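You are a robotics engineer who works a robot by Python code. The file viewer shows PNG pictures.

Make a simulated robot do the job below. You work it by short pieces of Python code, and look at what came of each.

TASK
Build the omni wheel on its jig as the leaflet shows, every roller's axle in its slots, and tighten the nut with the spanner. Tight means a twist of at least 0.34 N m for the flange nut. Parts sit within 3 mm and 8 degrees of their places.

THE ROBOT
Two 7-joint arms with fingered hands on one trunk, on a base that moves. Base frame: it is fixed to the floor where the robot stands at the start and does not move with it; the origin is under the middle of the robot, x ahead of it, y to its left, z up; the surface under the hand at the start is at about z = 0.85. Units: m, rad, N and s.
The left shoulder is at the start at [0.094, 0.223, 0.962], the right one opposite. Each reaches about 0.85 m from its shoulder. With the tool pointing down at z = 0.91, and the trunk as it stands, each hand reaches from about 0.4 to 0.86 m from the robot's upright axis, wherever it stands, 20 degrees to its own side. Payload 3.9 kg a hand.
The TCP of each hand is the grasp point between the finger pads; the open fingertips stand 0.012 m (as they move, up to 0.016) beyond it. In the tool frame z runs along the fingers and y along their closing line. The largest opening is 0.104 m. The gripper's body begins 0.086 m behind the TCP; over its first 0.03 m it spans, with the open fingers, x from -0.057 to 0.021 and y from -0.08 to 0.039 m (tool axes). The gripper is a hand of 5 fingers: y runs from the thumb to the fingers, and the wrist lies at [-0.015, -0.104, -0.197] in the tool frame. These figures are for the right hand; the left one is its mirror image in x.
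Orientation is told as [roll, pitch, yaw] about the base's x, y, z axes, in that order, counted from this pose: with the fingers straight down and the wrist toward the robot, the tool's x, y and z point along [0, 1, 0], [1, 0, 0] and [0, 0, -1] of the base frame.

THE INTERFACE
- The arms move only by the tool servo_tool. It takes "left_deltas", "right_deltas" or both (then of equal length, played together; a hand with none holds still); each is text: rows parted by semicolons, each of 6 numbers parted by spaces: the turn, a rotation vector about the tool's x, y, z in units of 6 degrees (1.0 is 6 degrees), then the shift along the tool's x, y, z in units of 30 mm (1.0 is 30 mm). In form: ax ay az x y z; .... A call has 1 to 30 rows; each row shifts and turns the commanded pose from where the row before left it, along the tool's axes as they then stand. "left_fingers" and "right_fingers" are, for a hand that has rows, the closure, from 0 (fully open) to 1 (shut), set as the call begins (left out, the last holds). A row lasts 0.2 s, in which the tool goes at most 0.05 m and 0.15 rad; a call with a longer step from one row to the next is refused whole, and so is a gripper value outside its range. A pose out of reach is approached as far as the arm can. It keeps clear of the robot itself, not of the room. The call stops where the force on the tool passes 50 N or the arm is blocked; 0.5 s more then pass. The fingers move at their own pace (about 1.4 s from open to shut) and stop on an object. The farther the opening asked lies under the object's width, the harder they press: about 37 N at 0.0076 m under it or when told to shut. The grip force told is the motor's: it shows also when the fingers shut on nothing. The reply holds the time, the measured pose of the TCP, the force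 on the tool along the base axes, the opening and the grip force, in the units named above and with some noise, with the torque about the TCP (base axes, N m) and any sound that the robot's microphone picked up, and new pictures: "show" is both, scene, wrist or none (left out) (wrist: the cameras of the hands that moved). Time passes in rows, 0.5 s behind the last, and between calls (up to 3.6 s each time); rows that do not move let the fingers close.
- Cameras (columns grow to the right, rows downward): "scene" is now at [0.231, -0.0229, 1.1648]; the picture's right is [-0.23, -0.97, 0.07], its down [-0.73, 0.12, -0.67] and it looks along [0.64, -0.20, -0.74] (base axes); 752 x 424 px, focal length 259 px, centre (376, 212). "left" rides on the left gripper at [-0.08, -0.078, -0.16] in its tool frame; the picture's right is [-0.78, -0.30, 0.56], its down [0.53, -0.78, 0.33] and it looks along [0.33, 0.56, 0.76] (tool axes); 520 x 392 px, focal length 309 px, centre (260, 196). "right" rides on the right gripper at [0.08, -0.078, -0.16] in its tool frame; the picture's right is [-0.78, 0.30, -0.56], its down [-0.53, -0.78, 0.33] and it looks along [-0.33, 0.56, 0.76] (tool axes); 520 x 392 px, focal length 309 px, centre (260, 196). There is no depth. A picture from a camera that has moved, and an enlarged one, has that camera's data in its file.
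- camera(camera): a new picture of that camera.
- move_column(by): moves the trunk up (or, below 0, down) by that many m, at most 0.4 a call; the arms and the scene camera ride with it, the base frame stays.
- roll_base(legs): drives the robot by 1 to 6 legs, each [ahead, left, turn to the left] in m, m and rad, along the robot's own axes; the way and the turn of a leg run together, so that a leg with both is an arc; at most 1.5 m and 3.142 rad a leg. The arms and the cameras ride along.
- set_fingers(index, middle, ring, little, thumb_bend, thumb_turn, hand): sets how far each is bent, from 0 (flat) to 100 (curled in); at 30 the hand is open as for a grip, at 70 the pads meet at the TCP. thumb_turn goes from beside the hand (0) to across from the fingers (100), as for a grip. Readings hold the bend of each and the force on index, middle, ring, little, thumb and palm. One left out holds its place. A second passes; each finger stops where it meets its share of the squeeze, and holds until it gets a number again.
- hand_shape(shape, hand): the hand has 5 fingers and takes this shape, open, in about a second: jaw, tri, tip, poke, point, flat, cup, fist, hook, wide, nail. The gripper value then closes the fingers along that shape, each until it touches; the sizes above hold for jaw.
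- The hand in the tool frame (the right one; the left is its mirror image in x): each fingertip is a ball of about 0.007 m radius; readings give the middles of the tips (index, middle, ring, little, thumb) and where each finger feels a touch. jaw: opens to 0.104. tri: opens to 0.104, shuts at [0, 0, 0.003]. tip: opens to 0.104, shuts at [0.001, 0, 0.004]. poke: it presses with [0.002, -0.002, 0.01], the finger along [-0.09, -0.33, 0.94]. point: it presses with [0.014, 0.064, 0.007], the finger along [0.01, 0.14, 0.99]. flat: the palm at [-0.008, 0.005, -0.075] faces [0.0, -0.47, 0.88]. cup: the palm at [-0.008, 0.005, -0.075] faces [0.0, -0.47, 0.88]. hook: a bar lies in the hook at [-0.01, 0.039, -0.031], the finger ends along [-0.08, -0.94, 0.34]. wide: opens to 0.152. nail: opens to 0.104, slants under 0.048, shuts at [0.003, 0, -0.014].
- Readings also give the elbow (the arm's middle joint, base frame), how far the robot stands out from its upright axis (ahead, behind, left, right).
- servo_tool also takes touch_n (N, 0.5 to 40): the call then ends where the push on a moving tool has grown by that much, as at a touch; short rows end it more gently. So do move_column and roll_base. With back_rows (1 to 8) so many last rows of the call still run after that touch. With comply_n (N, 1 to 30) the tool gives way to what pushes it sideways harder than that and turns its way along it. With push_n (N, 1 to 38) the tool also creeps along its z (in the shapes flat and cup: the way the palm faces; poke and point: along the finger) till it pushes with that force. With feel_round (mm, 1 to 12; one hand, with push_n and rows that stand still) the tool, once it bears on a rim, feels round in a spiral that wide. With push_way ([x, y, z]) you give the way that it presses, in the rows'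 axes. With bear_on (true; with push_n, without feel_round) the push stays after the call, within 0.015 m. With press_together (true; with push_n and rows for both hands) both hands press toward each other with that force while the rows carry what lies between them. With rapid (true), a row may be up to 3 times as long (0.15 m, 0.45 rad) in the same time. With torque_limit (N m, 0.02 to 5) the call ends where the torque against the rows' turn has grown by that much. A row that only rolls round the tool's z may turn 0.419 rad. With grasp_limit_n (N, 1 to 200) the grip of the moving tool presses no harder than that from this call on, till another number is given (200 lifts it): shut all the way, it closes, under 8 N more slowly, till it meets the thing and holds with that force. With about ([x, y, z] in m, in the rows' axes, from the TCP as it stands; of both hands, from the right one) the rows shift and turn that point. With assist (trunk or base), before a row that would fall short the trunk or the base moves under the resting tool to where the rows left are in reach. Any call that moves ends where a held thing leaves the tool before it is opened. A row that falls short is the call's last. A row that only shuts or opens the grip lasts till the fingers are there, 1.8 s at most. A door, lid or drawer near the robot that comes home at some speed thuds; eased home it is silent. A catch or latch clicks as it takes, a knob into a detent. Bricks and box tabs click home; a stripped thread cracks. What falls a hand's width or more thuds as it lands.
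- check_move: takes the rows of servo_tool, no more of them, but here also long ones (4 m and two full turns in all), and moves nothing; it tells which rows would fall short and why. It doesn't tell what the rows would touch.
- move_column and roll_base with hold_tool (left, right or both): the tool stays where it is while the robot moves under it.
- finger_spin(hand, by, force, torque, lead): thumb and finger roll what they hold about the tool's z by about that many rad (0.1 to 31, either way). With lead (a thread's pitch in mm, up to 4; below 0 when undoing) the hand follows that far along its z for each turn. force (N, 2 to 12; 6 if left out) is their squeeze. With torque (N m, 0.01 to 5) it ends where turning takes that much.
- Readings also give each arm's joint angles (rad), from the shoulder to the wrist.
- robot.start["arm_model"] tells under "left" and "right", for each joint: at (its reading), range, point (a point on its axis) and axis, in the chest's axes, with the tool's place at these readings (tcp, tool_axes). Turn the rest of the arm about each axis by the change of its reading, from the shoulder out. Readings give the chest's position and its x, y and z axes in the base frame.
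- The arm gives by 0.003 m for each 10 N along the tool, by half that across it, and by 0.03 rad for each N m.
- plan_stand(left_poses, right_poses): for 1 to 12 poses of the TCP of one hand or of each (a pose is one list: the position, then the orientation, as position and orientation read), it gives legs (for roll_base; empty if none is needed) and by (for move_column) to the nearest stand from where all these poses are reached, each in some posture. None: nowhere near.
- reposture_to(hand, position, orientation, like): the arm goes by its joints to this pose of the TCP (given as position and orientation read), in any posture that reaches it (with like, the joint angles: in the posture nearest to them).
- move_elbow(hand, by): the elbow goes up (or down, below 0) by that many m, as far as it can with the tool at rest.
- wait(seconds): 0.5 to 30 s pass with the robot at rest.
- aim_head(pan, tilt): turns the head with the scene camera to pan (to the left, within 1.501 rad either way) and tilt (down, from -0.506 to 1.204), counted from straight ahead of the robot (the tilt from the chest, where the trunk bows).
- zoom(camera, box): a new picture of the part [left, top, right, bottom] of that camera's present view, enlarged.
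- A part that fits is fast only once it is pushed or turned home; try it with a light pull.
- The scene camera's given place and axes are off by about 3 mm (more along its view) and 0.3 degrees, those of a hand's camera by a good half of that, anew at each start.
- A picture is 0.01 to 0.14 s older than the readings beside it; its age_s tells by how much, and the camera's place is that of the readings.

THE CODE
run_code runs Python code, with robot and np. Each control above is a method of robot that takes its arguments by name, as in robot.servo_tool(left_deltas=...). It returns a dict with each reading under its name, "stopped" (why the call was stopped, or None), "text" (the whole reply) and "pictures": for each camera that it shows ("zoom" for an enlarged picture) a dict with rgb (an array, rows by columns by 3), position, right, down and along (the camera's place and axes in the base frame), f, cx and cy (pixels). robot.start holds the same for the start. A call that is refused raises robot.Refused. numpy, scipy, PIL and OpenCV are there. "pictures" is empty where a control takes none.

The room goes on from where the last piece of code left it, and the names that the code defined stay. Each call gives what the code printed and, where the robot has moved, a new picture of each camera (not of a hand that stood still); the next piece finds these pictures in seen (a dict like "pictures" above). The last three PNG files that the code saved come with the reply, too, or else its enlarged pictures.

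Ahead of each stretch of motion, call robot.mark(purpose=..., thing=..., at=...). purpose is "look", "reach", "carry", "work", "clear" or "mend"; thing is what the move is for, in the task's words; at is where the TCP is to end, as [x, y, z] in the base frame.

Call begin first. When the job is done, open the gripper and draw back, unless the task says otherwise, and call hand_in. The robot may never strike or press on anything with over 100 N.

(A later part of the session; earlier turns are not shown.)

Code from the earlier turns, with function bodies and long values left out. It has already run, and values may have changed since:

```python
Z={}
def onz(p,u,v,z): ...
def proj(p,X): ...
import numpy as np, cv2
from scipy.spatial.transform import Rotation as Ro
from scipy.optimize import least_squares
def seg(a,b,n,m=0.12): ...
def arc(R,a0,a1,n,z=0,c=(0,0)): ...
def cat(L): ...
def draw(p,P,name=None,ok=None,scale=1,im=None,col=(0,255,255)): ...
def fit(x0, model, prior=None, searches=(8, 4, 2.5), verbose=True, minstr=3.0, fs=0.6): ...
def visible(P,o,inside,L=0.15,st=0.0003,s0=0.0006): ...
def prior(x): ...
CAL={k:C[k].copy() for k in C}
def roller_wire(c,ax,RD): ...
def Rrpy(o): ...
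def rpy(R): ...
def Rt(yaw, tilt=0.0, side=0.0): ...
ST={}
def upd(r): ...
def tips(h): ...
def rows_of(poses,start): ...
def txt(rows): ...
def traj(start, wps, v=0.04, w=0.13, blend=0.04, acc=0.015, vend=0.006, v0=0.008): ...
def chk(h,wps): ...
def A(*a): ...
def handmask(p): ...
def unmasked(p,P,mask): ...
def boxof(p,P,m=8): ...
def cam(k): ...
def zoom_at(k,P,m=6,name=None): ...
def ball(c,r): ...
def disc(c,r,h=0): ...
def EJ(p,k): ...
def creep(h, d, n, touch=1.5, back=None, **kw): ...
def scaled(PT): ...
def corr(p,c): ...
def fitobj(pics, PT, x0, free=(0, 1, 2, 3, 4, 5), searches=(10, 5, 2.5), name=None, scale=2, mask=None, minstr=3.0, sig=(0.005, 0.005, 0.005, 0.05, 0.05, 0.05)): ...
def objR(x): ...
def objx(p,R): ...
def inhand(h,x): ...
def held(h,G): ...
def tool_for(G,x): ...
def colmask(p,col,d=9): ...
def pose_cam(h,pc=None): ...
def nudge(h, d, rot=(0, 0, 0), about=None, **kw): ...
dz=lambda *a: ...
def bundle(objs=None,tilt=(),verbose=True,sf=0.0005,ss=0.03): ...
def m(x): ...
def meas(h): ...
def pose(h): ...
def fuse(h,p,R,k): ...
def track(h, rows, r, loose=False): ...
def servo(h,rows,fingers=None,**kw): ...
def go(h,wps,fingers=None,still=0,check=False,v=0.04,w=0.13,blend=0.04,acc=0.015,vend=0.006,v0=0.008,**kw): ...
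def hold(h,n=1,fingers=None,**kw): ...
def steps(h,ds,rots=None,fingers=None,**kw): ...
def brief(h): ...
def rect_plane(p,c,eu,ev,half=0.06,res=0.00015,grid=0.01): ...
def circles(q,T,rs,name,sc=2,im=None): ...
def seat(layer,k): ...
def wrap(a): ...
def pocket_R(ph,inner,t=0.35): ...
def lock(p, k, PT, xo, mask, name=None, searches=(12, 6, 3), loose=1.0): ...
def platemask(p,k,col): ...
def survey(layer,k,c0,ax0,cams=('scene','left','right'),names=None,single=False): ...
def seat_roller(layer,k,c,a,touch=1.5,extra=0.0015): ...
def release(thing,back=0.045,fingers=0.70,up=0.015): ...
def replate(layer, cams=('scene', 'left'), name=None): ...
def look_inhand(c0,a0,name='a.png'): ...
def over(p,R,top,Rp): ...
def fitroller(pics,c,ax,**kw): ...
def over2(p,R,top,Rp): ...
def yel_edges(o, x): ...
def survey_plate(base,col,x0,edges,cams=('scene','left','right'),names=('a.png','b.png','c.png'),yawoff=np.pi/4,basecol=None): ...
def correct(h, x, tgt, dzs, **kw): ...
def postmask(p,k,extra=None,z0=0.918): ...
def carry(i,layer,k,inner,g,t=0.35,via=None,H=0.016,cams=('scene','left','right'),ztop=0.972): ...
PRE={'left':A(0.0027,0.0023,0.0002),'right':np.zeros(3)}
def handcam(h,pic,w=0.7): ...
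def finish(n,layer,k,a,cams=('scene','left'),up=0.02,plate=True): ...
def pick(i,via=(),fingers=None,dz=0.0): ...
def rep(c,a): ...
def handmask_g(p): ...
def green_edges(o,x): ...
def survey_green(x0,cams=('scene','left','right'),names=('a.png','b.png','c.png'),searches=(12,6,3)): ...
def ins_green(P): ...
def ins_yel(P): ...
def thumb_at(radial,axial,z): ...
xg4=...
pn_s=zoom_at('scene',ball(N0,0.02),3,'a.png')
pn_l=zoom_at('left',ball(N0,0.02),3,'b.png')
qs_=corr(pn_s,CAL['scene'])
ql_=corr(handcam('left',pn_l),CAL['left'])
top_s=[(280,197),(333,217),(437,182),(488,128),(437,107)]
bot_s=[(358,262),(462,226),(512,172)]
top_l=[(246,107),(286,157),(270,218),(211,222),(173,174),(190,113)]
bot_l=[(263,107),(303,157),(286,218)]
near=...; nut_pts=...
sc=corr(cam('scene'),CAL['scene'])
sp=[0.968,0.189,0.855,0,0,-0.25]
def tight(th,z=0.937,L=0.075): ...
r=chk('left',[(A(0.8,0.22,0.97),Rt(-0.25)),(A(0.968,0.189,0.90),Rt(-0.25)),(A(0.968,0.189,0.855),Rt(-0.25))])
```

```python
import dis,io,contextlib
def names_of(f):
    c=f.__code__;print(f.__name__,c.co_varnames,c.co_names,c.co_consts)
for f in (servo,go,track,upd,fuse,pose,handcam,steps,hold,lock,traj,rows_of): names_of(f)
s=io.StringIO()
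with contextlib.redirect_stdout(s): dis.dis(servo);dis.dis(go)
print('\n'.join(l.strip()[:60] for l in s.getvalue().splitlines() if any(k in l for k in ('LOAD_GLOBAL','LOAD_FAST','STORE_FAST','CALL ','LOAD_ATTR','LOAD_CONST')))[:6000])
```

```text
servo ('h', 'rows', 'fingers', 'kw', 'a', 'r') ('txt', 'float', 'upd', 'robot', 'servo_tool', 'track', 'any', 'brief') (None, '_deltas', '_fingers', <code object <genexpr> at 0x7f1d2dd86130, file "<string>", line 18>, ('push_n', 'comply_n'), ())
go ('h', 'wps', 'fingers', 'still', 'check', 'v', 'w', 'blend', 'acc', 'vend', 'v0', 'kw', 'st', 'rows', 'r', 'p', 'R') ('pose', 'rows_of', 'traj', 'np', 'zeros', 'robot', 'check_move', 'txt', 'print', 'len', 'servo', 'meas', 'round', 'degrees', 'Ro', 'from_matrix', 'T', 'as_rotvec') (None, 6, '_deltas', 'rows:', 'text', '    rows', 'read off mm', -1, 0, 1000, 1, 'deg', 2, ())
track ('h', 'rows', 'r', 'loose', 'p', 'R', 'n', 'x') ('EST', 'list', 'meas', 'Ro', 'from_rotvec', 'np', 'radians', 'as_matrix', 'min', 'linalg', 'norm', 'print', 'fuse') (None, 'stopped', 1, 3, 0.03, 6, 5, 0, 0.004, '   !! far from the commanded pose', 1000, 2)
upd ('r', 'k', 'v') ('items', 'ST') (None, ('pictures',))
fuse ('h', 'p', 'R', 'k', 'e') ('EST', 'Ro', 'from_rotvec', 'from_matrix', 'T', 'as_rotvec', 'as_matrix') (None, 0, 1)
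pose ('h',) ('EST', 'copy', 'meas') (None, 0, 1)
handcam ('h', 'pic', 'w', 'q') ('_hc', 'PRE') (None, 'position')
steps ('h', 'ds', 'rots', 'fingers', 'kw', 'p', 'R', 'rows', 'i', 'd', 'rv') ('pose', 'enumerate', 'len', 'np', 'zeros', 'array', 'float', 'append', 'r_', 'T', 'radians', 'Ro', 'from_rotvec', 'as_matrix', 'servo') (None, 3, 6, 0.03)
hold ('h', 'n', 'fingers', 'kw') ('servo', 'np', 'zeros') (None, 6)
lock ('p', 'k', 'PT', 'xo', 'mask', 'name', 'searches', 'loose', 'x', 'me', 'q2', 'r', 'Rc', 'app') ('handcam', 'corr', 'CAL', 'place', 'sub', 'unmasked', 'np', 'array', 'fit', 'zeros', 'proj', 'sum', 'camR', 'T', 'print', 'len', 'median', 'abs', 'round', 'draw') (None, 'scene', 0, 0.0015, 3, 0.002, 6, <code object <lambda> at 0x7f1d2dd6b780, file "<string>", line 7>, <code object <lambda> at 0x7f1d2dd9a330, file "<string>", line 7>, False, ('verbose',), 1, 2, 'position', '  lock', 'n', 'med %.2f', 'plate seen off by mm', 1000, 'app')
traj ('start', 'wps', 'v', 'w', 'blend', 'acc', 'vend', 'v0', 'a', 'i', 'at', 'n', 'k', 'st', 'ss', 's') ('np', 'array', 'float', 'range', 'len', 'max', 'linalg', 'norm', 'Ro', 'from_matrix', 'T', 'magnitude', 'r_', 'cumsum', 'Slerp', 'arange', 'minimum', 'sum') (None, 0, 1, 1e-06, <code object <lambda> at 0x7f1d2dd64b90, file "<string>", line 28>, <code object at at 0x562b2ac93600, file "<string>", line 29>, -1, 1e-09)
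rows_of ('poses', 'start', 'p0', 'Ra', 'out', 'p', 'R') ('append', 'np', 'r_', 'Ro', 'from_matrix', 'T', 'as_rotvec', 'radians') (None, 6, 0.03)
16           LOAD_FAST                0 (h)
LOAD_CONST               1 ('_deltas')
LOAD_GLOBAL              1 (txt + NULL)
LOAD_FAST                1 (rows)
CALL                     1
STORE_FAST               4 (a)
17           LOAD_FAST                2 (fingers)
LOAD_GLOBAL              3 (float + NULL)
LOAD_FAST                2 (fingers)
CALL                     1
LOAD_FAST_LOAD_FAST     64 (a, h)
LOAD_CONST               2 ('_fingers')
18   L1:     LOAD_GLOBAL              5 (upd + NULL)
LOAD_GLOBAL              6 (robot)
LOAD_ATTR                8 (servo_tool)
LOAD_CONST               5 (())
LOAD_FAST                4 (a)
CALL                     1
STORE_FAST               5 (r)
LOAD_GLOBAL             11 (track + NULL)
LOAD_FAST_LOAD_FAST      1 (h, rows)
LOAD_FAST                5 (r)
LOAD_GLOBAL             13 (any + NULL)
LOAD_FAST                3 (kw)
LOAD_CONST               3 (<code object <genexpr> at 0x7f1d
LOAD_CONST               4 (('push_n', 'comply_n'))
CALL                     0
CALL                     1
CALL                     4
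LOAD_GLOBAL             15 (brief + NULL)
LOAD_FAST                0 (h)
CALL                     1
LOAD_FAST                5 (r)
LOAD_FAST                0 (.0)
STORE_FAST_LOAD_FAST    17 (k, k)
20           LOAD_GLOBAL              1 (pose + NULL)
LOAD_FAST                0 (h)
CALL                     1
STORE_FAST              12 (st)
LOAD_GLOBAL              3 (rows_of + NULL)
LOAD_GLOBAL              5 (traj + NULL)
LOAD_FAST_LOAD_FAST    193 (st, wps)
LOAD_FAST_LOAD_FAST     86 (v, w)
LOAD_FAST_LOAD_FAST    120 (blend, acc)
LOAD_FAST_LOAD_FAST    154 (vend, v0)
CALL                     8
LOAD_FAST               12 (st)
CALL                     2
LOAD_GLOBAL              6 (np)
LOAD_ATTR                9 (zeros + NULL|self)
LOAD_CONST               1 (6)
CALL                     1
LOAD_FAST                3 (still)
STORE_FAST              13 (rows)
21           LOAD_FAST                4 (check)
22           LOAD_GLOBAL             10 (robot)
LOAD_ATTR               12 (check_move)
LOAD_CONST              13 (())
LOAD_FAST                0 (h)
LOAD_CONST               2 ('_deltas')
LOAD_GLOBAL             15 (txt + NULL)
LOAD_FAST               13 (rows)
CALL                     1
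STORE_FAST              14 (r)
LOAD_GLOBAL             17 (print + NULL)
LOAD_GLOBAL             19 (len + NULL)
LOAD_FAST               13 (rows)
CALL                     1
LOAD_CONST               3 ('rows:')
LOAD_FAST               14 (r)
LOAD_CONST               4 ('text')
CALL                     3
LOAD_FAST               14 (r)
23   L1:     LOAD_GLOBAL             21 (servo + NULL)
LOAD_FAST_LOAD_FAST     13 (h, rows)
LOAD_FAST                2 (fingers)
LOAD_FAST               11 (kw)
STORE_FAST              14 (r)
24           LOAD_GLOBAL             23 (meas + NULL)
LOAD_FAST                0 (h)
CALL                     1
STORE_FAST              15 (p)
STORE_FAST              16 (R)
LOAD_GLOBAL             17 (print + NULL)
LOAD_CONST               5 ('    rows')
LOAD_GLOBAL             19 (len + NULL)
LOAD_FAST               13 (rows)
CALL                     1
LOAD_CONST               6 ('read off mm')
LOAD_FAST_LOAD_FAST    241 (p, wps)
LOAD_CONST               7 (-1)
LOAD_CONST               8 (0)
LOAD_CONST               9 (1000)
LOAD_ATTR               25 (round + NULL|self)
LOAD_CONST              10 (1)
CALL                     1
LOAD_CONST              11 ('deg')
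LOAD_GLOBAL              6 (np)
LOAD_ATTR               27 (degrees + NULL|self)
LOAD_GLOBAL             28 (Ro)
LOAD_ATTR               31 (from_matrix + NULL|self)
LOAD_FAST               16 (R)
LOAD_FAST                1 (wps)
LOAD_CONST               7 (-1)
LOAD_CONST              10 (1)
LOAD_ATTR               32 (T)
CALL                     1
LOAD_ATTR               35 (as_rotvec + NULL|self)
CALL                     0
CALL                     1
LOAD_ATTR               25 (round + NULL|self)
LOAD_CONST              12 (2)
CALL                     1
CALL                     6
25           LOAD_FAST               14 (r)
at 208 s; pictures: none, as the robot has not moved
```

```python
def go2(WL,WR,fl=None,fr=None,check=False,kl={},kr={},delay=(0,0),**kw):
    rows={}
    for h,W,k_,dl in (('left',WL,kl,delay[0]),('right',WR,kr,delay[1])):
        st=pose(h);rows[h]=[np.zeros(6)]*dl+list(rows_of(traj(st,W,**k_),st))
    n=max(len(v) for v in rows.values())
    for h in rows: rows[h]=rows[h]+[np.zeros(6)]*(n-len(rows[h]))
    a={h+'_deltas':txt(rows[h]) for h in rows}
    if check:
        r=robot.check_move(**a);print(n,'rows',r['text']);return r
    if fl is not None:a['left_fingers']=float(fl)
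    if fr is not None:a['right_fingers']=float(fr)
    r=robot.servo_tool(**a,**kw);upd(r)
    for h in rows: track(h,rows[h],r,False);brief(h)
    return r
NUT=A(0.6284,0.3003,0.8502);YN=np.radians(28-120)
RPARK=(A(0.45,-0.27,0.99),Rt(1.2))
WR=[(pose('right')[0]+A(-0.005,-0.005,0.045),pose('right')[1]),RPARK]
WL=[(NUT+A(0,0,0.08),Rt(YN)),(NUT+A(0,0,0.03),Rt(YN))]
go2(WL,WR,check=True)
chk('left',[(NUT+A(0,0,0.0),Rt(YN)),(NUT+A(0,0,0.12),Rt(YN)),(A(0.5804,-0.0142,0.98),Rt(YN)),(A(0.5804,-0.0142,0.925),Rt(YN))]);
```

```text
12 rows every row is in reach
left fingertips at the last pose, as now bent (base frame): [[0.619, 0.257, 0.876], [0.636, 0.257, 0.877], [0.654, 0.306, 0.935], [0.665, 0.307, 0.942], [0.63, 0.344, 0.878]]
right fingertips at the last pose, as now bent (base frame): [[0.456, -0.231, 0.986], [0.472, -0.238, 0.986], [0.471, -0.286, 1.045], [0.481, -0.291, 1.052], [0.436, -0.306, 0.987]]
every row is in reach
left fingertips at the last pose, as now bent (base frame): [[0.573, -0.058, 0.921], [0.59, -0.058, 0.922], [0.607, -0.009, 0.98], [0.618, -0.008, 0.987], [0.583, 0.029, 0.922]]
at 208 s; pictures: scene
```

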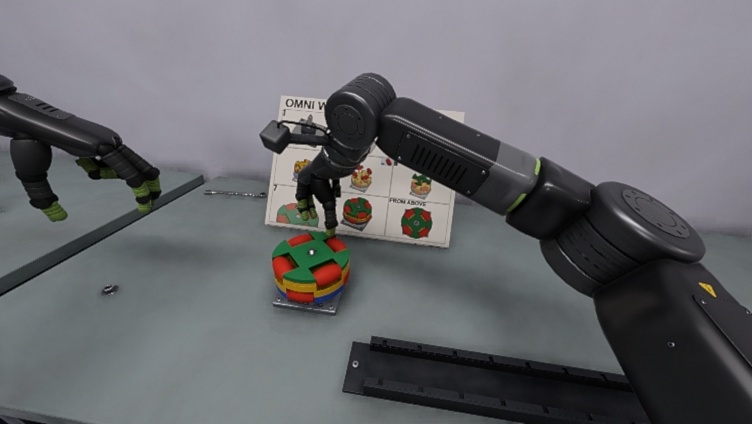

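```python
ST0=A(0.5804,-0.0142,0.932)
Z['stud']={k_:(zoom_at(k_,np.vstack([disc(xg4[:3],0.062)]),3),) for k_ in ('scene','left','right')}
Z['stud']={k_:(v[0] if k_=='scene' else handcam(k_,v[0])) for k_,v in Z['stud'].items()}
robot.mark(purpose='reach',thing='flange nut',at=[0.628,0.300,0.88])
r=robot.hand_shape(shape='nail',hand='left');upd(r)
PRE['left']=np.zeros(3)
r=go2(WL,WR,fl=0.68)
print(ST['left_fingertips'],ST['left_gripper_width'],ST['left_bend'])
pl=zoom_at('left',np.vstack([ball(NUT,0.02),ball(pose('left')[0],0.03)]),3,'a.png')
ps_=zoom_at('scene',np.vstack([ball(NUT,0.02),ball(pose('left')[0]+A(0,0,0.01),0.035)]),3,'b.png')
```

```text
left t 212.5 pos [0.6292 0.3007 0.8801] ori [-0.005  0.006 -1.599] F [-0.1  0.1 -0.5] T [ 0.03  0.01 -0.04] w 0.0335 gf 0.0 ff [0.  0.  0.1 0.  0.1 0. ] stop None
right t 212.5 pos [ 0.45   -0.2701  0.9887] ori [ 0.005 -0.006  1.2  ] F [0.7 0.2 0.8] T [-0.03 -0.01 -0.02] w 0.0611 gf 0.0 ff [0.  0.  0.1 0.1 0.1 0.1] stop None
[[-0.0022, 0.0241, -0.0136], [0.0093, -0.0045, -0.0466], [0.025, -0.0071, -0.0556], [0.0356, -0.0079, -0.0624], [-0.0016, -0.0238, -0.0152]] 0.0335 [69.0, 93.0, 95.0, 96.0, 50.0, 100.0]
at 212 s; pictures: scene, right, left, a.png, b.png
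```

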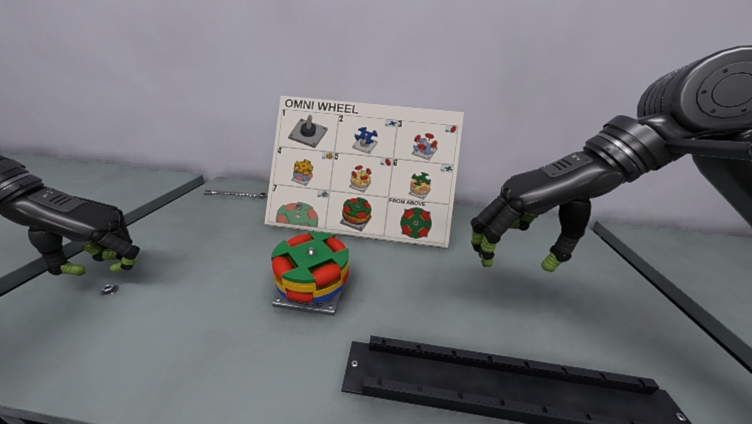

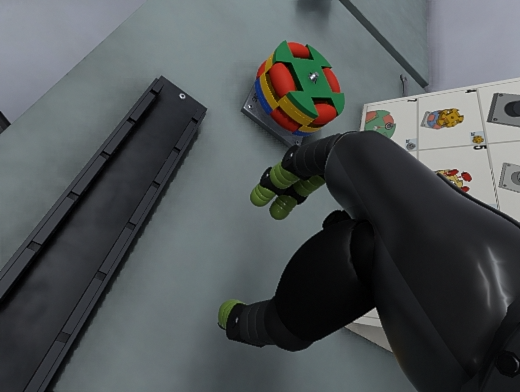

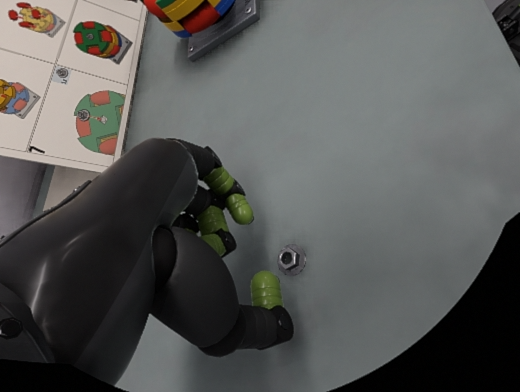

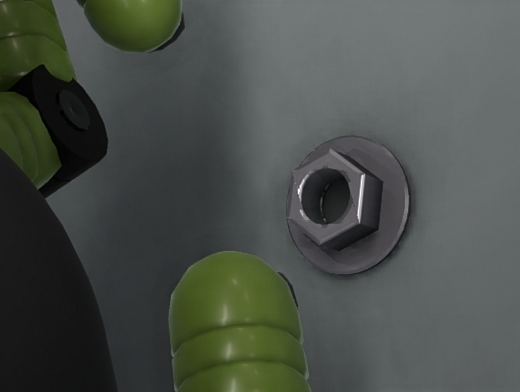

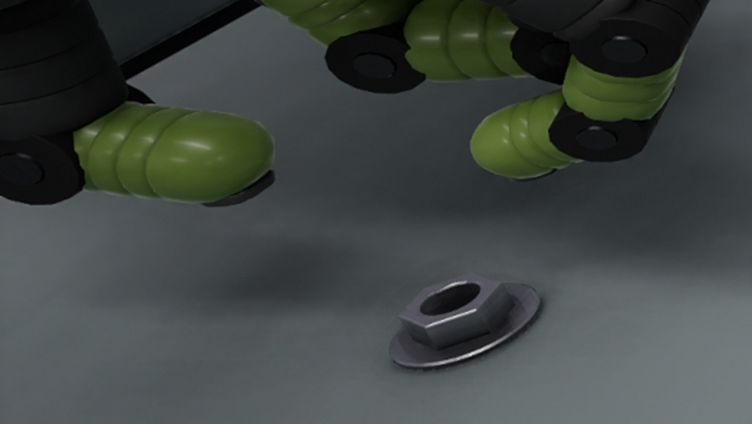

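```python
def nut_edges(o,c,R,ND,bottom=True):
    # nut frame: origin at the middle of the flange's underside; flats face x.  ND = af,h,t,rf,rh
    af,h,t,rf,rh=ND;an=np.pi/6+np.arange(7)*np.pi/3;V=np.c_[np.cos(an),np.sin(an),0*an]*af/np.sqrt(3)
    ol=R.T@(o-c);L=[]
    for i in range(6):
        L.append(seg(V[i]+[0,0,h],V[i+1]+[0,0,h],4,0.2))
        L.append(seg(V[i]+[0,0,t],V[i+1]+[0,0,t],4,0.2))
        L.append(seg(V[i]+[0,0,t],V[i]+[0,0,h],3,0.25))
    L.append(arc(rh,0,2*np.pi*23/24,24,h))
    a0=np.arctan2(ol[1],ol[0])
    L.append(arc(rf,a0+1.6,a0+2*np.pi-1.6,16,t))
    if bottom: L.append(arc(rf,a0-1.4,a0+1.4,16,0))
    return cat(L)
def in_nut(P,ND,e=1e-4):
    af,h,t,rf,rh=ND;r=np.hypot(P[...,0],P[...,1]);z=P[...,2]
    hx=np.max([np.abs(P[...,0]*np.cos(a)+P[...,1]*np.sin(a)) for a in (0,np.pi/3,2*np.pi/3)],0)
    return (r>rh+e)&(z>e)&(((z<t-e)&(r<rf-e))|((z<h-e)&(hx<af/2-e)))
def nutR(x): return Ro.from_rotvec([x[4],x[5],0]).as_matrix()@Ro.from_rotvec([0,0,x[3]]).as_matrix()
def fitnut(qs,x0,ND0,free=(0,1,3),freeD=(),searches=(10,5,3),names=None,masks=None,sig=(.003,.003,.003,.15,.1,.1),scale=2):
    x0=np.array(x0,float);ND0=np.array(ND0,float);free=list(free);freeD=list(freeD);keep=[];R0_=nutR(x0)
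    for i,q in enumerate(qs):
        E=nut_edges(q['position'],x0[:3],R0_,ND0);v=visible(E[0],R0_.T@(q['position']-x0[:3]),lambda P:in_nut(P,ND0),L=0.03,st=0.0002,s0=0.0004)
        if masks is not None and masks[i] is not None: v&=unmasked(q,x0[:3]+E[0]@R0_.T,masks[i])
        keep.append(v)
    def full(v):
        x=x0.copy();x[free]=v[:len(free)];D=ND0.copy();D[freeD]=v[len(free):];return x,D
    def model(v):
        x,D=full(v);R=nutR(x);out=[]
        for q,k in zip(qs,keep):
            E=nut_edges(q['position'],x0[:3],R0_,D);out.append((q,x[:3]+E[0][k]@R.T,E[1][k]@R.T))
        return out
    v0=np.r_[x0[free],ND0[freeD]];sg=np.r_[np.array(sig)[free],np.full(len(freeD),0.001)]
    v,me=fit(v0,model,lambda v:(v-v0)/sg,searches,minstr=2.0)
    if names:
        for i,(m,nm) in enumerate(zip(model(v),names)): draw(m[0],m[1],nm,me[i][2],scale)
    return full(v)
ND=np.array([0.013,0.0076,0.0012,0.0107,0.0039])
pl2=zoom_at('left',ball(NUT+A(0,0,0.003),0.016),3);ps2=zoom_at('scene',ball(NUT+A(0,0,0.003),0.016),3)
ql=corr(handcam('left',pl2),CAL['left']);qs2=corr(ps2,CAL['scene'])
x0=np.r_[NUT,np.radians(28),0,0]
for q,nm in ((ql,'a.png'),(qs2,'b.png')):
    x,D_=fitnut([q],x0,ND,searches=(25,12,6),names=[nm])
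    x,D_=fitnut([q],x,ND,freeD=(0,1,2,3,4),searches=(8,5,3),names=[nm]);print(x,np.degrees(x[3]),D_*1000)
```

```text
fit [(72, 103, 2.36)]
fit [(60, 102, 0.83)]
[0.6265 0.3017 0.8502 0.3349 0.     0.    ] 19.18983343135764 [12.3958  8.1156  1.1332 10.3197  4.2839]
fit [(91, 96, 1.29)]
fit [(90, 96, 0.25)]
[0.6282 0.3011 0.8502 0.4831 0.     0.    ] 27.678382044856235 [13.0695  7.2688  0.801  10.607   4.3407]
at 212 s; pictures: a.png, b.png
```

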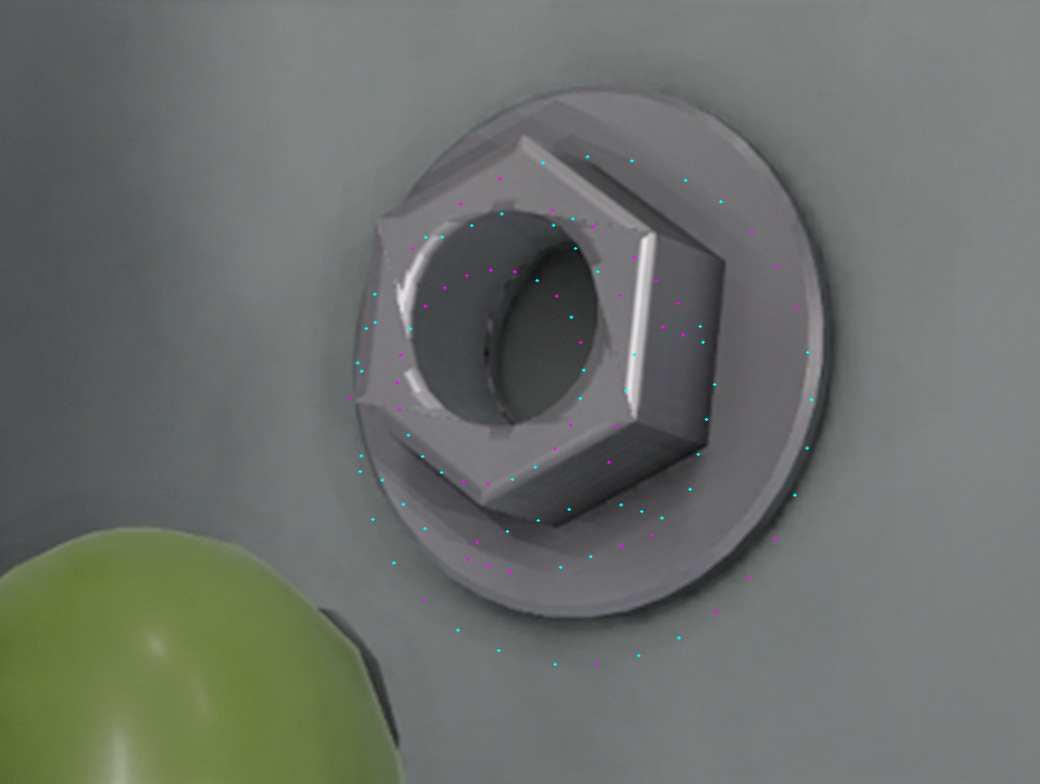

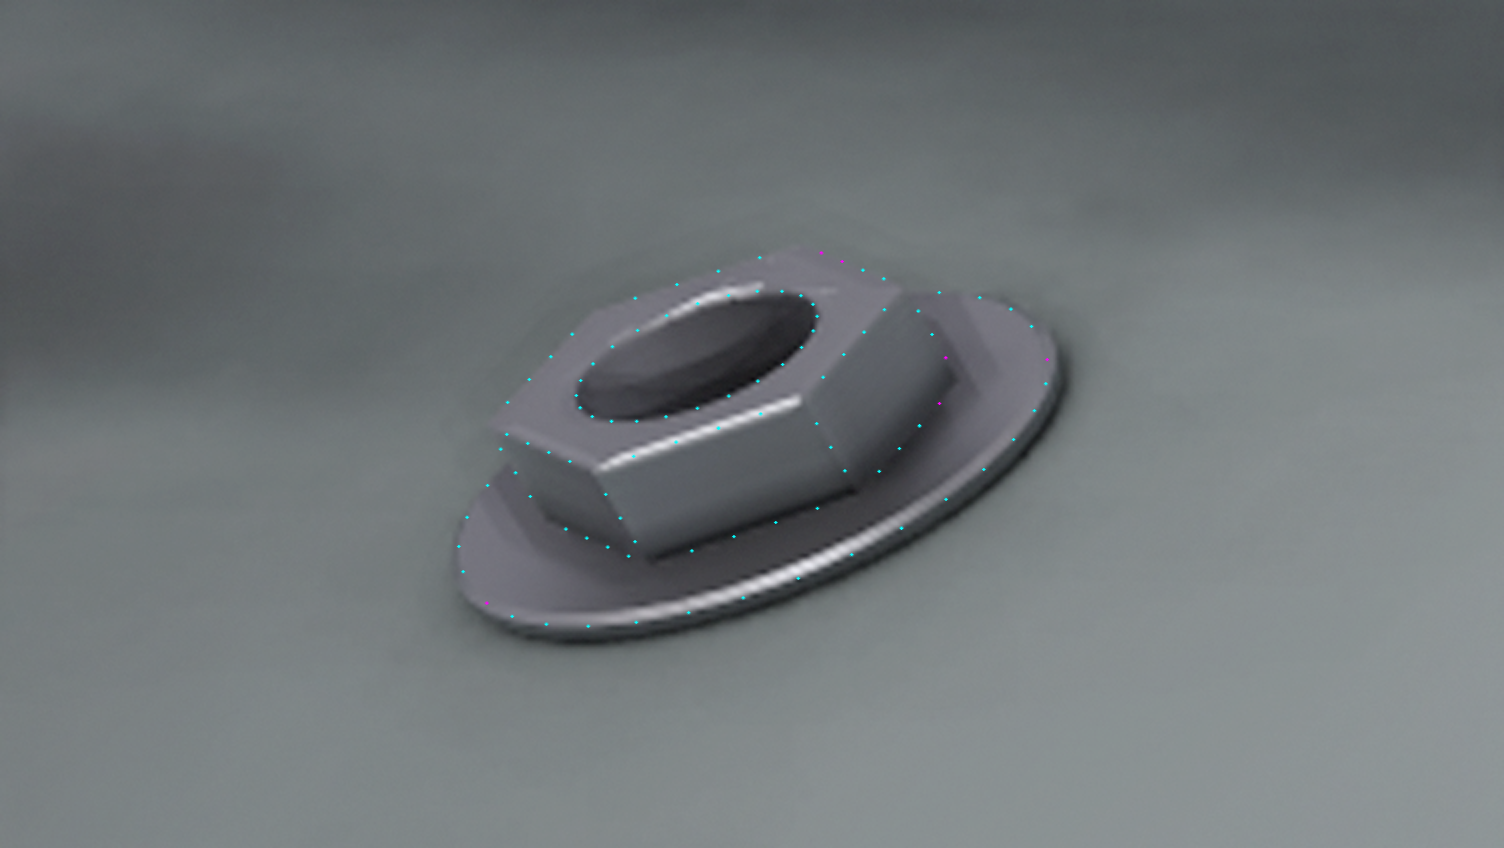

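```python
ND=np.array([0.013,0.0076,0.0011,0.0106,0.0043])
Pp=np.array([onz(ql,u/2,v/2,0.8502+0.0076) for u,v in [(525,138),(655,233),(636,420),(485,505),(358,403),(378,220)]])
x0=np.r_[Pp.mean(0)[:2],0.8502,np.radians(28),0,0];print(x0)
xl,D_=fitnut([ql],x0,ND,freeD=(0,1,2,3,4),searches=(10,6,3),names=['a.png']);print(xl,np.degrees(xl[3]),D_*1000)
print('EST',pose('left')[0],rpy(pose('left')[1]),'meas',meas('left')[0],rpy(meas('left')[1]))
print('raw cam',pl2['position'],'handcam',handcam('left',pl2)['position'])
qr_=corr(pl2,CAL['left']);print('raw nut',np.mean([onz(qr_,u/2,v/2,0.8578) for u,v in [(525,138),(655,233),(636,420),(485,505),(358,403),(378,220)]],0))
def ball_sil(q,c,r=0.007,n=40):
    d=c-q['position'];L=np.linalg.norm(d);d=d/L;u=np.cross(d,[0,0,1.]);u/=np.linalg.norm(u);v=np.cross(d,u)
    a=np.linspace(0,2*np.pi,n,endpoint=False);rr=r*np.sqrt(1-(r/L)**2);cc=c-d*r*r/L
    return cc+rr*(np.outer(np.cos(a),u)+np.outer(np.sin(a),v)),np.outer(-np.sin(a),u)+np.outer(np.cos(a),v)
T5=np.array(tips('left'))
pl3=zoom_at('left',np.vstack([ball(T5[0],0.012),ball(T5[4],0.012),ball(NUT,0.012)]),3);q3=corr(handcam('left',pl3),CAL['left'])
draw(q3,np.vstack([ball_sil(q3,T5[0])[0],ball_sil(q3,T5[4])[0]]),'b.png',scale=2)
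ps3=zoom_at('scene',np.vstack([ball(T5[0],0.012),ball(T5[4],0.012),ball(NUT,0.012)]),3);q4=corr(ps3,CAL['scene'])
draw(q4,np.vstack([ball_sil(q4,T5[0])[0],ball_sil(q4,T5[4])[0]]),'c.png',scale=2)
print(T5[[0,4]])
```

```text
[0.6251 0.2997 0.8502 0.4887 0.     0.    ]
fit [(100, 103, 0.22)]
[0.6254 0.2994 0.8502 0.4806 0.     0.    ] 27.536665597579113 [13.0299  7.1429  0.7962 10.8501  4.3756]
EST [0.6287 0.3004 0.8802] [-0.0017  0.002  -1.6035] meas [0.6292 0.3007 0.8801] [-0.005  0.006 -1.599]
raw cam [0.5524 0.379  1.0413] handcam [0.5516 0.3792 1.0404]
raw nut [0.6258 0.3001 0.8578]
[[0.6257 0.2764 0.8937]
 [0.6279 0.3242 0.8954]]
at 212 s; pictures: a.png, b.png, c.png
```

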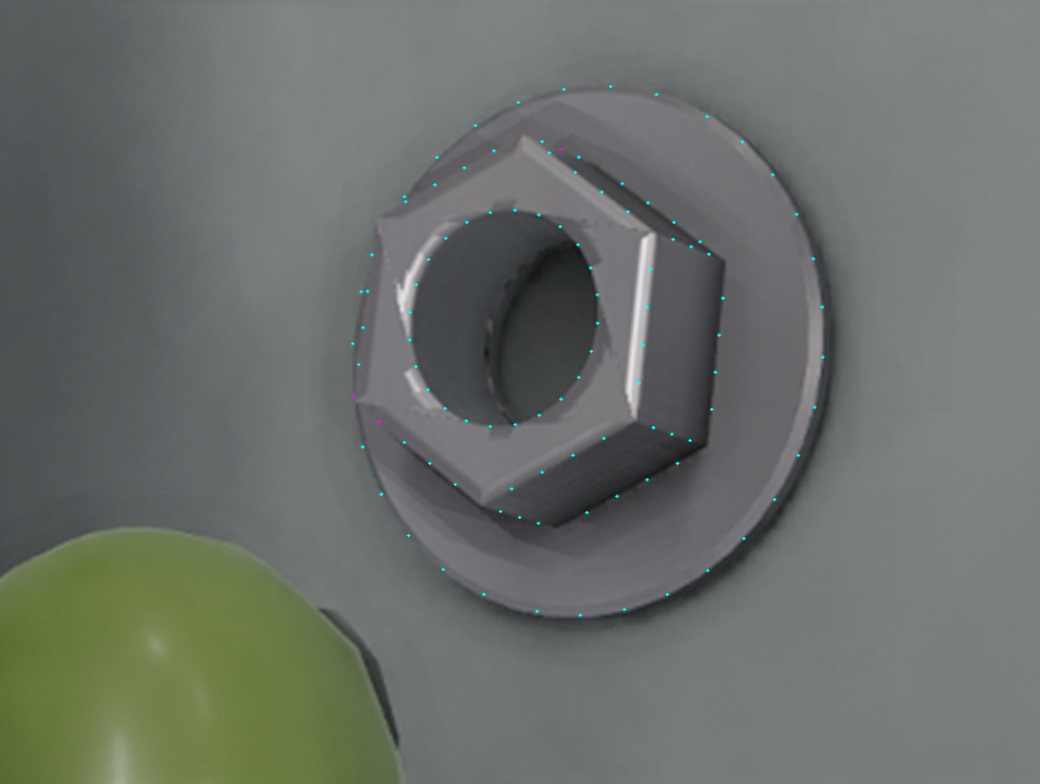

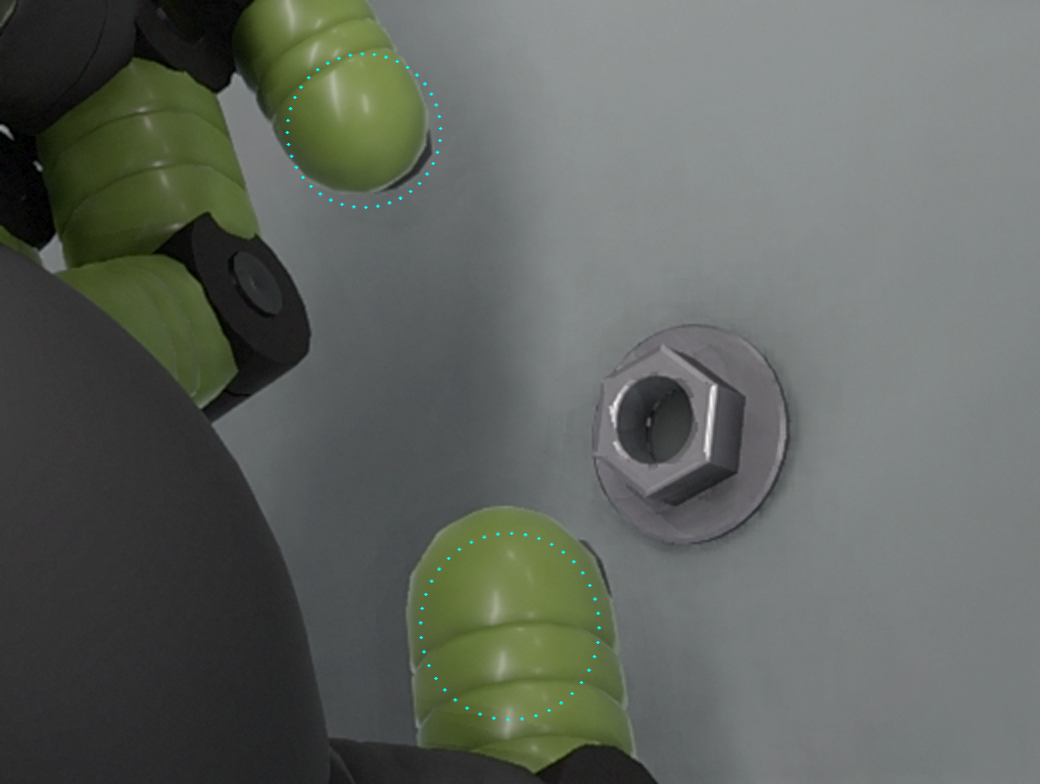

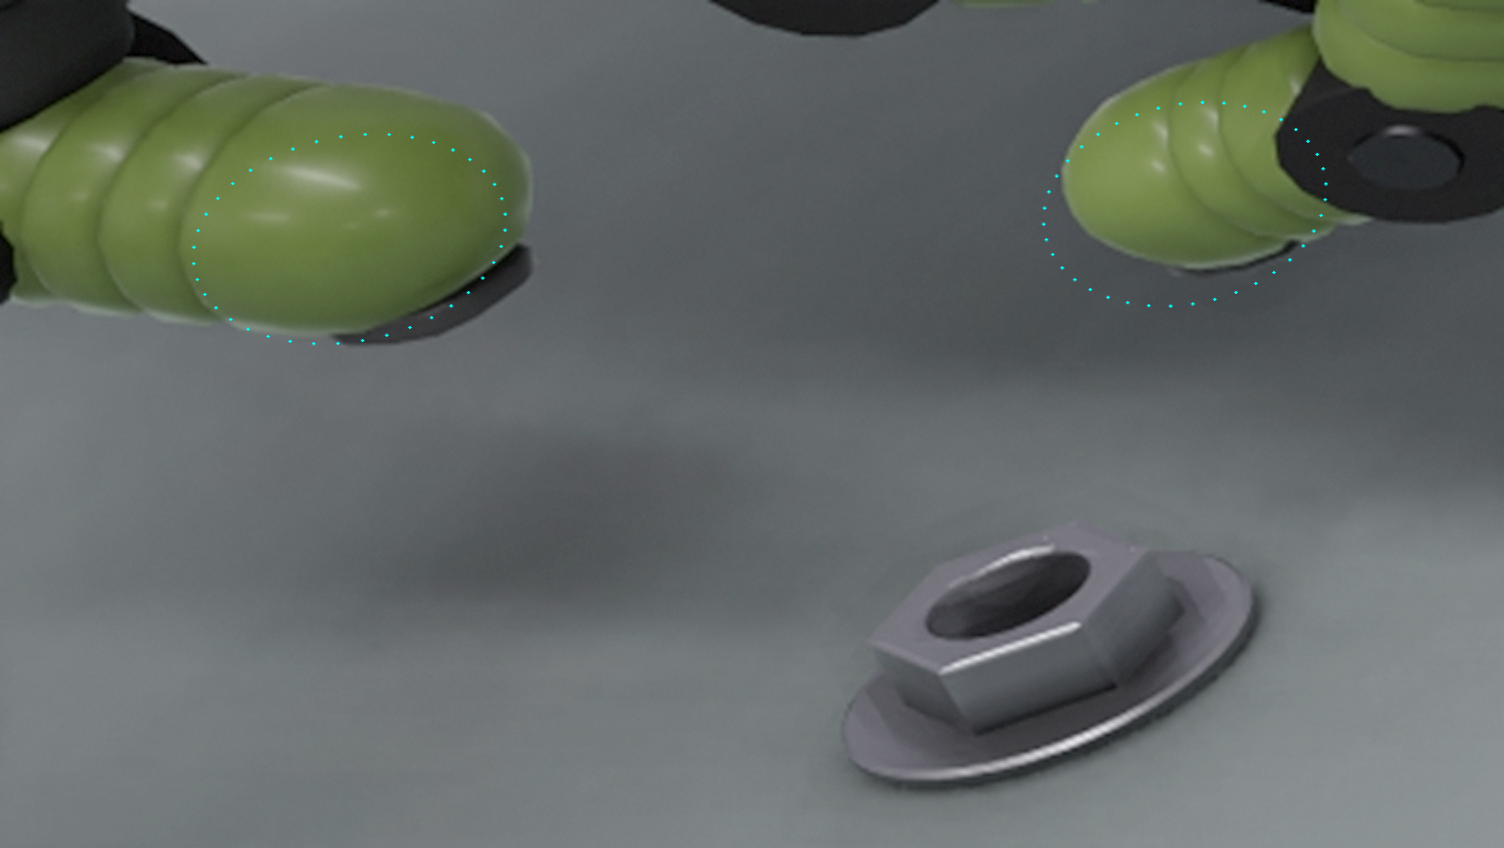

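```python
ND=np.array([0.013,0.0072,0.0008,0.01075,0.00435])
robot.mark(purpose='reach',thing='flange nut',at=[0.6276,0.2993,0.845])
c_=A(-0.0011,-0.0011,0)
r=steps('left',[c_*0.5+A(0,0,-0.007),c_*0.5+A(0,0,-0.011),A(0,0,-0.008),A(0,0,-0.004)])
r=hold('left',4,push_n=3)
print(r['text'][-900:]);print(ST['left_fingertips'])
pl2=zoom_at('left',ball(NUT+A(-0.003,0,0.005),0.028),3,'a.png');ps2=zoom_at('scene',ball(NUT+A(0,0,0.005),0.03),3,'b.png')
```

```text
left t 213.6 pos [0.6281 0.2997 0.8506] ori [-0.006  0.005 -1.6  ] F [-0.4  0.  -0.1] T [0.   0.01 0.  ] w 0.0335 gf 0.1 ff [0.1 0.  0.  0.1 0.1 0.1] stop None
left t 214.7 pos [0.627  0.2986 0.8469] ori [-0.004  0.006 -1.6  ] F [ 0.1  0.  -0.1] T [-0.01 -0.06 -0.03] w 0.0335 gf 0.0 ff [0.  0.  0.1 0.  0.1 0. ] stop None
_contact_force: [0.1, -0.9, 1.0]
right_mean force: [-0.32, -0.12, -0.06]
right_torque: [-0.01, -0.02, 0.03]
right_gripper_width: 0.0611
right_gripper_force: 0.1
right_shape: tri
right_bend: [46.0, 46.0, 95.0, 96.0, 47.0, 100.0]
right_finger forces: [0.0, 0.0, 0.0, 0.1, 0.0, 0.1]
right_fingertips: [[0.0084, 0.0376, 0.0045], [-0.0083, 0.0377, 0.0034], [-0.0249, -0.0074, -0.0544], [-0.0364, -0.0079, -0.0618], [-0.0002, -0.0382, 0.0037]]
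right_joint angles: [2.105, 1.175, -1.101, 1.785, 2.131, -1.613, -0.372]
right_elbow: [0.2301, -0.5205, 1.002]
left joints allow a turn about the tool's z of: [0.349, -4.014]
trunk travel left (down, up): [-0.099, 0.292]
robot x, y, heading: [0.0019, 0.0001, 0.001]
stands out: [0.693, 0.446, 0.491, 0.591]
chest position: [0.058, -0.001, 0.9714]
chest axes: [[0.954, 0.0001, -0.2998], [0.0, 1.0, 0.0003], [0.2998, -0.0002, 0.954]]
head pan, tilt: [-0.241, 0.22]
[[-0.0022, 0.0241, -0.0136], [0.0093, -0.0045, -0.0466], [0.025, -0.0071, -0.0556], [0.0356, -0.0079, -0.0624], [-0.0016, -0.0238, -0.0152]]
at 215 s; pictures: scene, left, a.png, b.png
```

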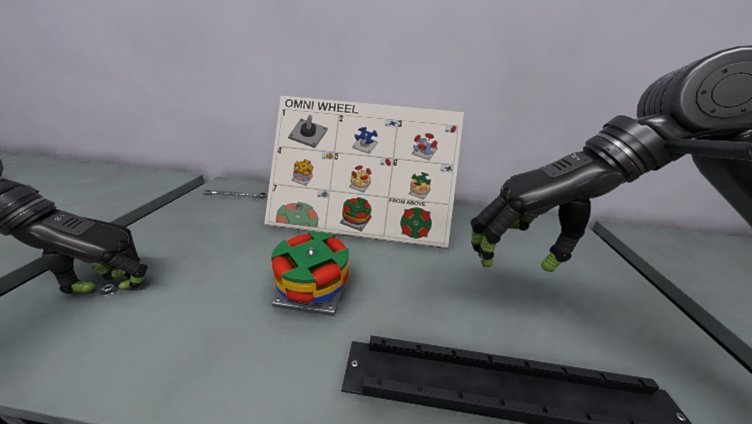

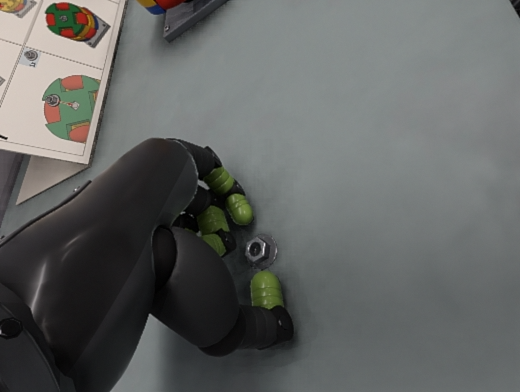

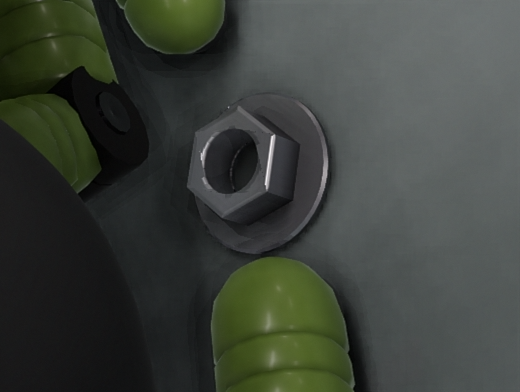

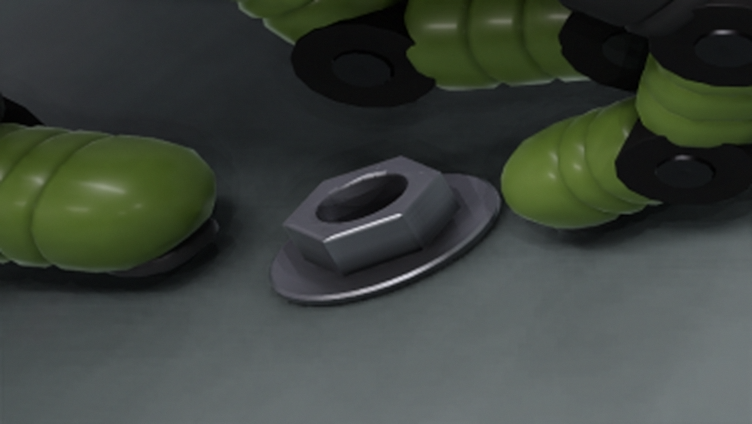

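```python
def nut_in_tool(name='a.png',x0=None,free=(0,1,3),searches=(25,12,5)):
    p=zoom_at('left',ball(x0[:3]+A(0,0,0.003),0.02),3);q=corr(handcam('left',p),CAL['left'])
    x,_=fitnut([q],x0,ND,free=free,searches=searches,names=[name],masks=[handmask(p)])
    p_,R_=pose('left');print('nut',x[:3],np.degrees(x[3:]),'in tool mm',R_.T@(x[:3]-p_)*1000);return x
xl=nut_in_tool(x0=xl)
r=hold('left',7,push_n=3);print(ST['left_mean force'],ST['left_fingertips'],r.get('left_touch'))
xl=nut_in_tool(x0=xl)
```

```text
fit [(42, 43, 0.41)]
nut [0.6262 0.2968 0.8502] [28.2079  0.      0.    ] in tool mm [-0.7811  1.7853 -3.3077]
left t 216.4 pos [0.6251 0.3001 0.843 ] ori [-0.004  0.004 -1.6  ] F [-1.1  0.   3.7] T [-0.09  0.01 -0.02] w 0.0332 gf 0.1 ff [4.  0.  0.  0.1 0.  0.1] stop None
    ['left_touch: [[-0.0058, 0.0191, -0.0068], -, -, -, -]']
[0.0, 0.04, 1.96] [[-0.0029, 0.0229, -0.0141], [0.0093, -0.0045, -0.0466], [0.025, -0.0071, -0.0556], [0.0356, -0.0079, -0.0624], [-0.0016, -0.0238, -0.0152]] [[-0.0058, 0.0191, -0.0068], None, None, None, None]
fit [(38, 39, 0.54)]
nut [0.6243 0.2992 0.8502] [28.0313  0.      0.    ] in tool mm [-0.7536  0.8734 -7.2006]
at 216 s; pictures: scene, a.png
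```

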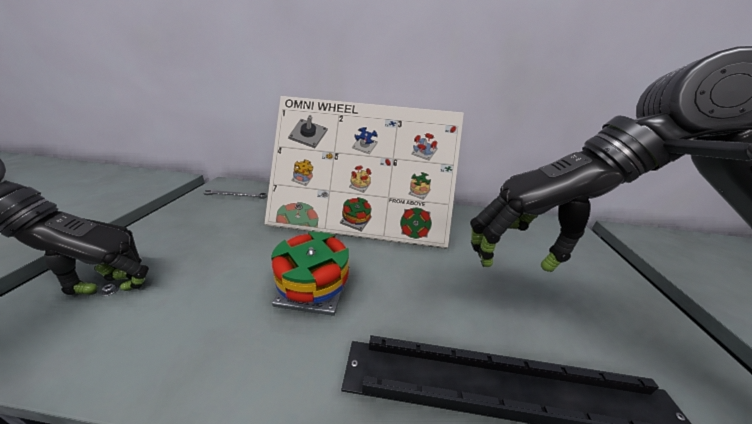

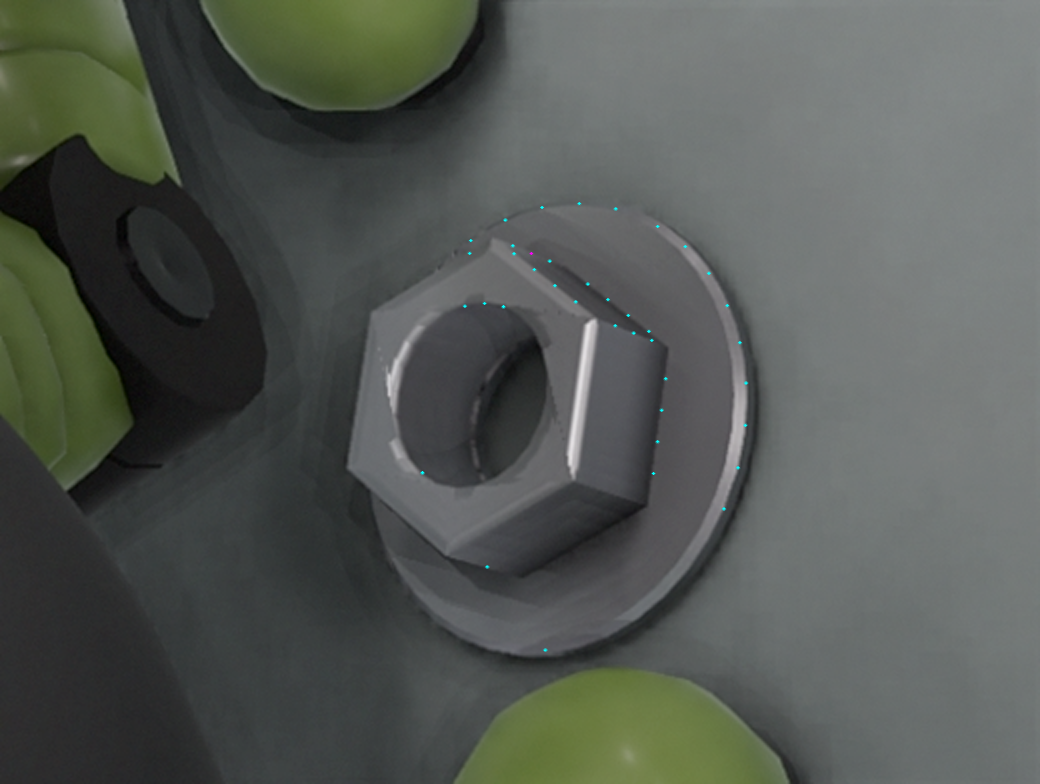

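```python
rows=np.zeros((6,6));rows[0,3:]=A(0.0013,0.0004,0)/0.03
r=servo('left',rows,1.0,grasp_limit_n=5,push_n=3);print(ST['left_fingertips'],r.get('left_touch'))
pl2=zoom_at('left',ball(NUT+A(-0.003,0,0.005),0.02),3,'a.png');ps2=zoom_at('scene',ball(NUT+A(0,0,0.005),0.022),3,'b.png')
```

```text
left t 218.1 pos [0.6274 0.2983 0.842 ] ori [-0.004  0.006 -1.6  ] F [0.1 1.  3.6] T [-0.06 -0.03  0.  ] w 0.0148 gf 4.7 ff [8.6 0.  0.1 0.  6.7 0.1] stop None
    ['left_touch: [[-0.0017, 0.0112, -0.0071], -, -, -, [0.0012, -0.011, -0.0079]]']
[[-0.0035, 0.0138, -0.0137], [0.0088, -0.0044, -0.0521], [0.0251, -0.0071, -0.0597], [0.0357, -0.0072, -0.067], [-0.003, -0.0163, -0.0148]] [[-0.0017, 0.0112, -0.0071], None, None, None, [0.0012, -0.011, -0.0079]]
at 218 s; pictures: scene, left, a.png, b.png
```

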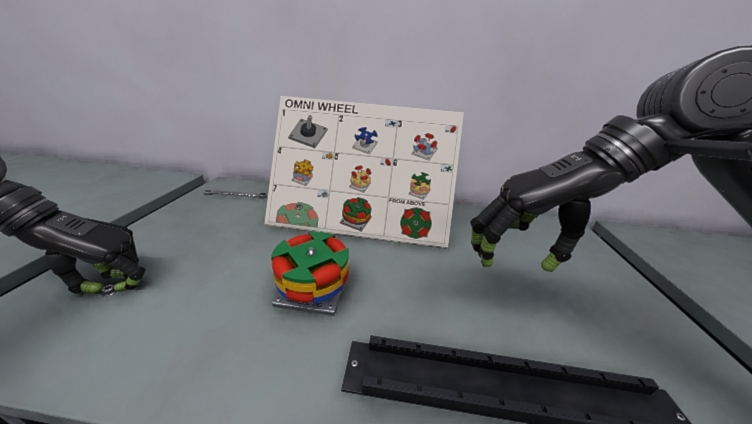

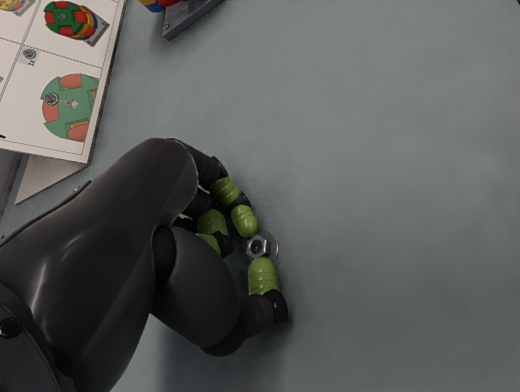

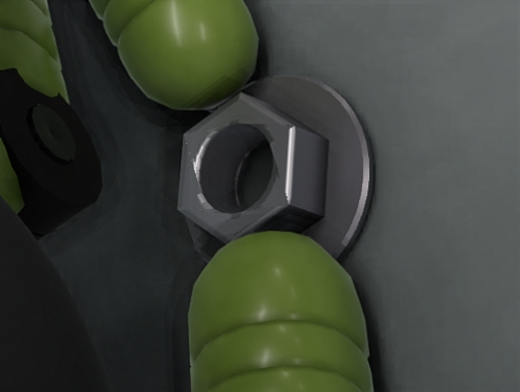

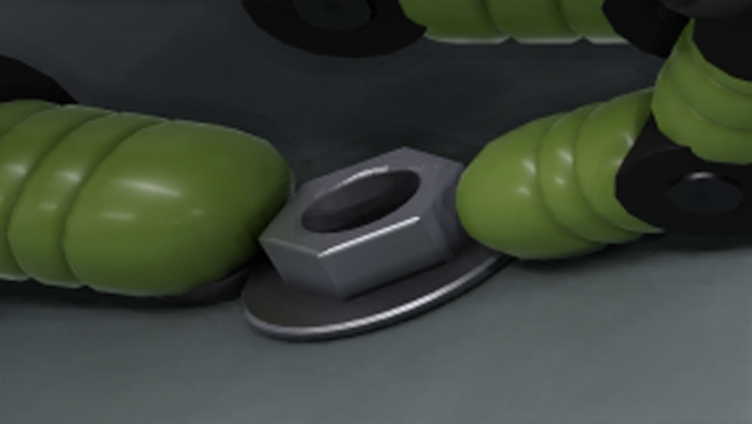

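```python
robot.mark(purpose='carry',thing='flange nut',at=[0.58,-0.015,0.945])
r=steps('left',dz(-3,-6,-8,-8));print(ST['left_fingertips'],r.get('left_touch'))
p_,R_=pose('left')
xn=np.r_[p_+R_@A(-0.002,0,-0.0075),np.radians(28),0,0]
pl2=zoom_at('left',ball(xn[:3]+A(0,0,0.004),0.02),3,'a.png');ps2=zoom_at('scene',ball(xn[:3]+A(0.003,0.002,0.004),0.022),3,'b.png')
```

```text
left t 219.3 pos [0.628  0.2977 0.8668] ori [-0.005  0.004 -1.602] F [-0.1  0.   0.6] T [ 0.01  0.03 -0.01] w 0.0146 gf 5.2 ff [5.5 0.  0.1 0.1 5.7 0. ] stop None
    ['left_touch: [[-0.0008, 0.0098, -0.0075], -, -, -, [0.0013, -0.0107, -0.0067]]']
[[-0.0031, 0.014, -0.0136], [0.0094, -0.0031, -0.0566], [0.0249, -0.0059, -0.0636], [0.0359, -0.0062, -0.0685], [-0.003, -0.0163, -0.0148]] [[-0.0008, 0.0098, -0.0075], None, None, None, [0.0013, -0.0107, -0.0067]]
at 219 s; pictures: scene, left, a.png, b.png
```

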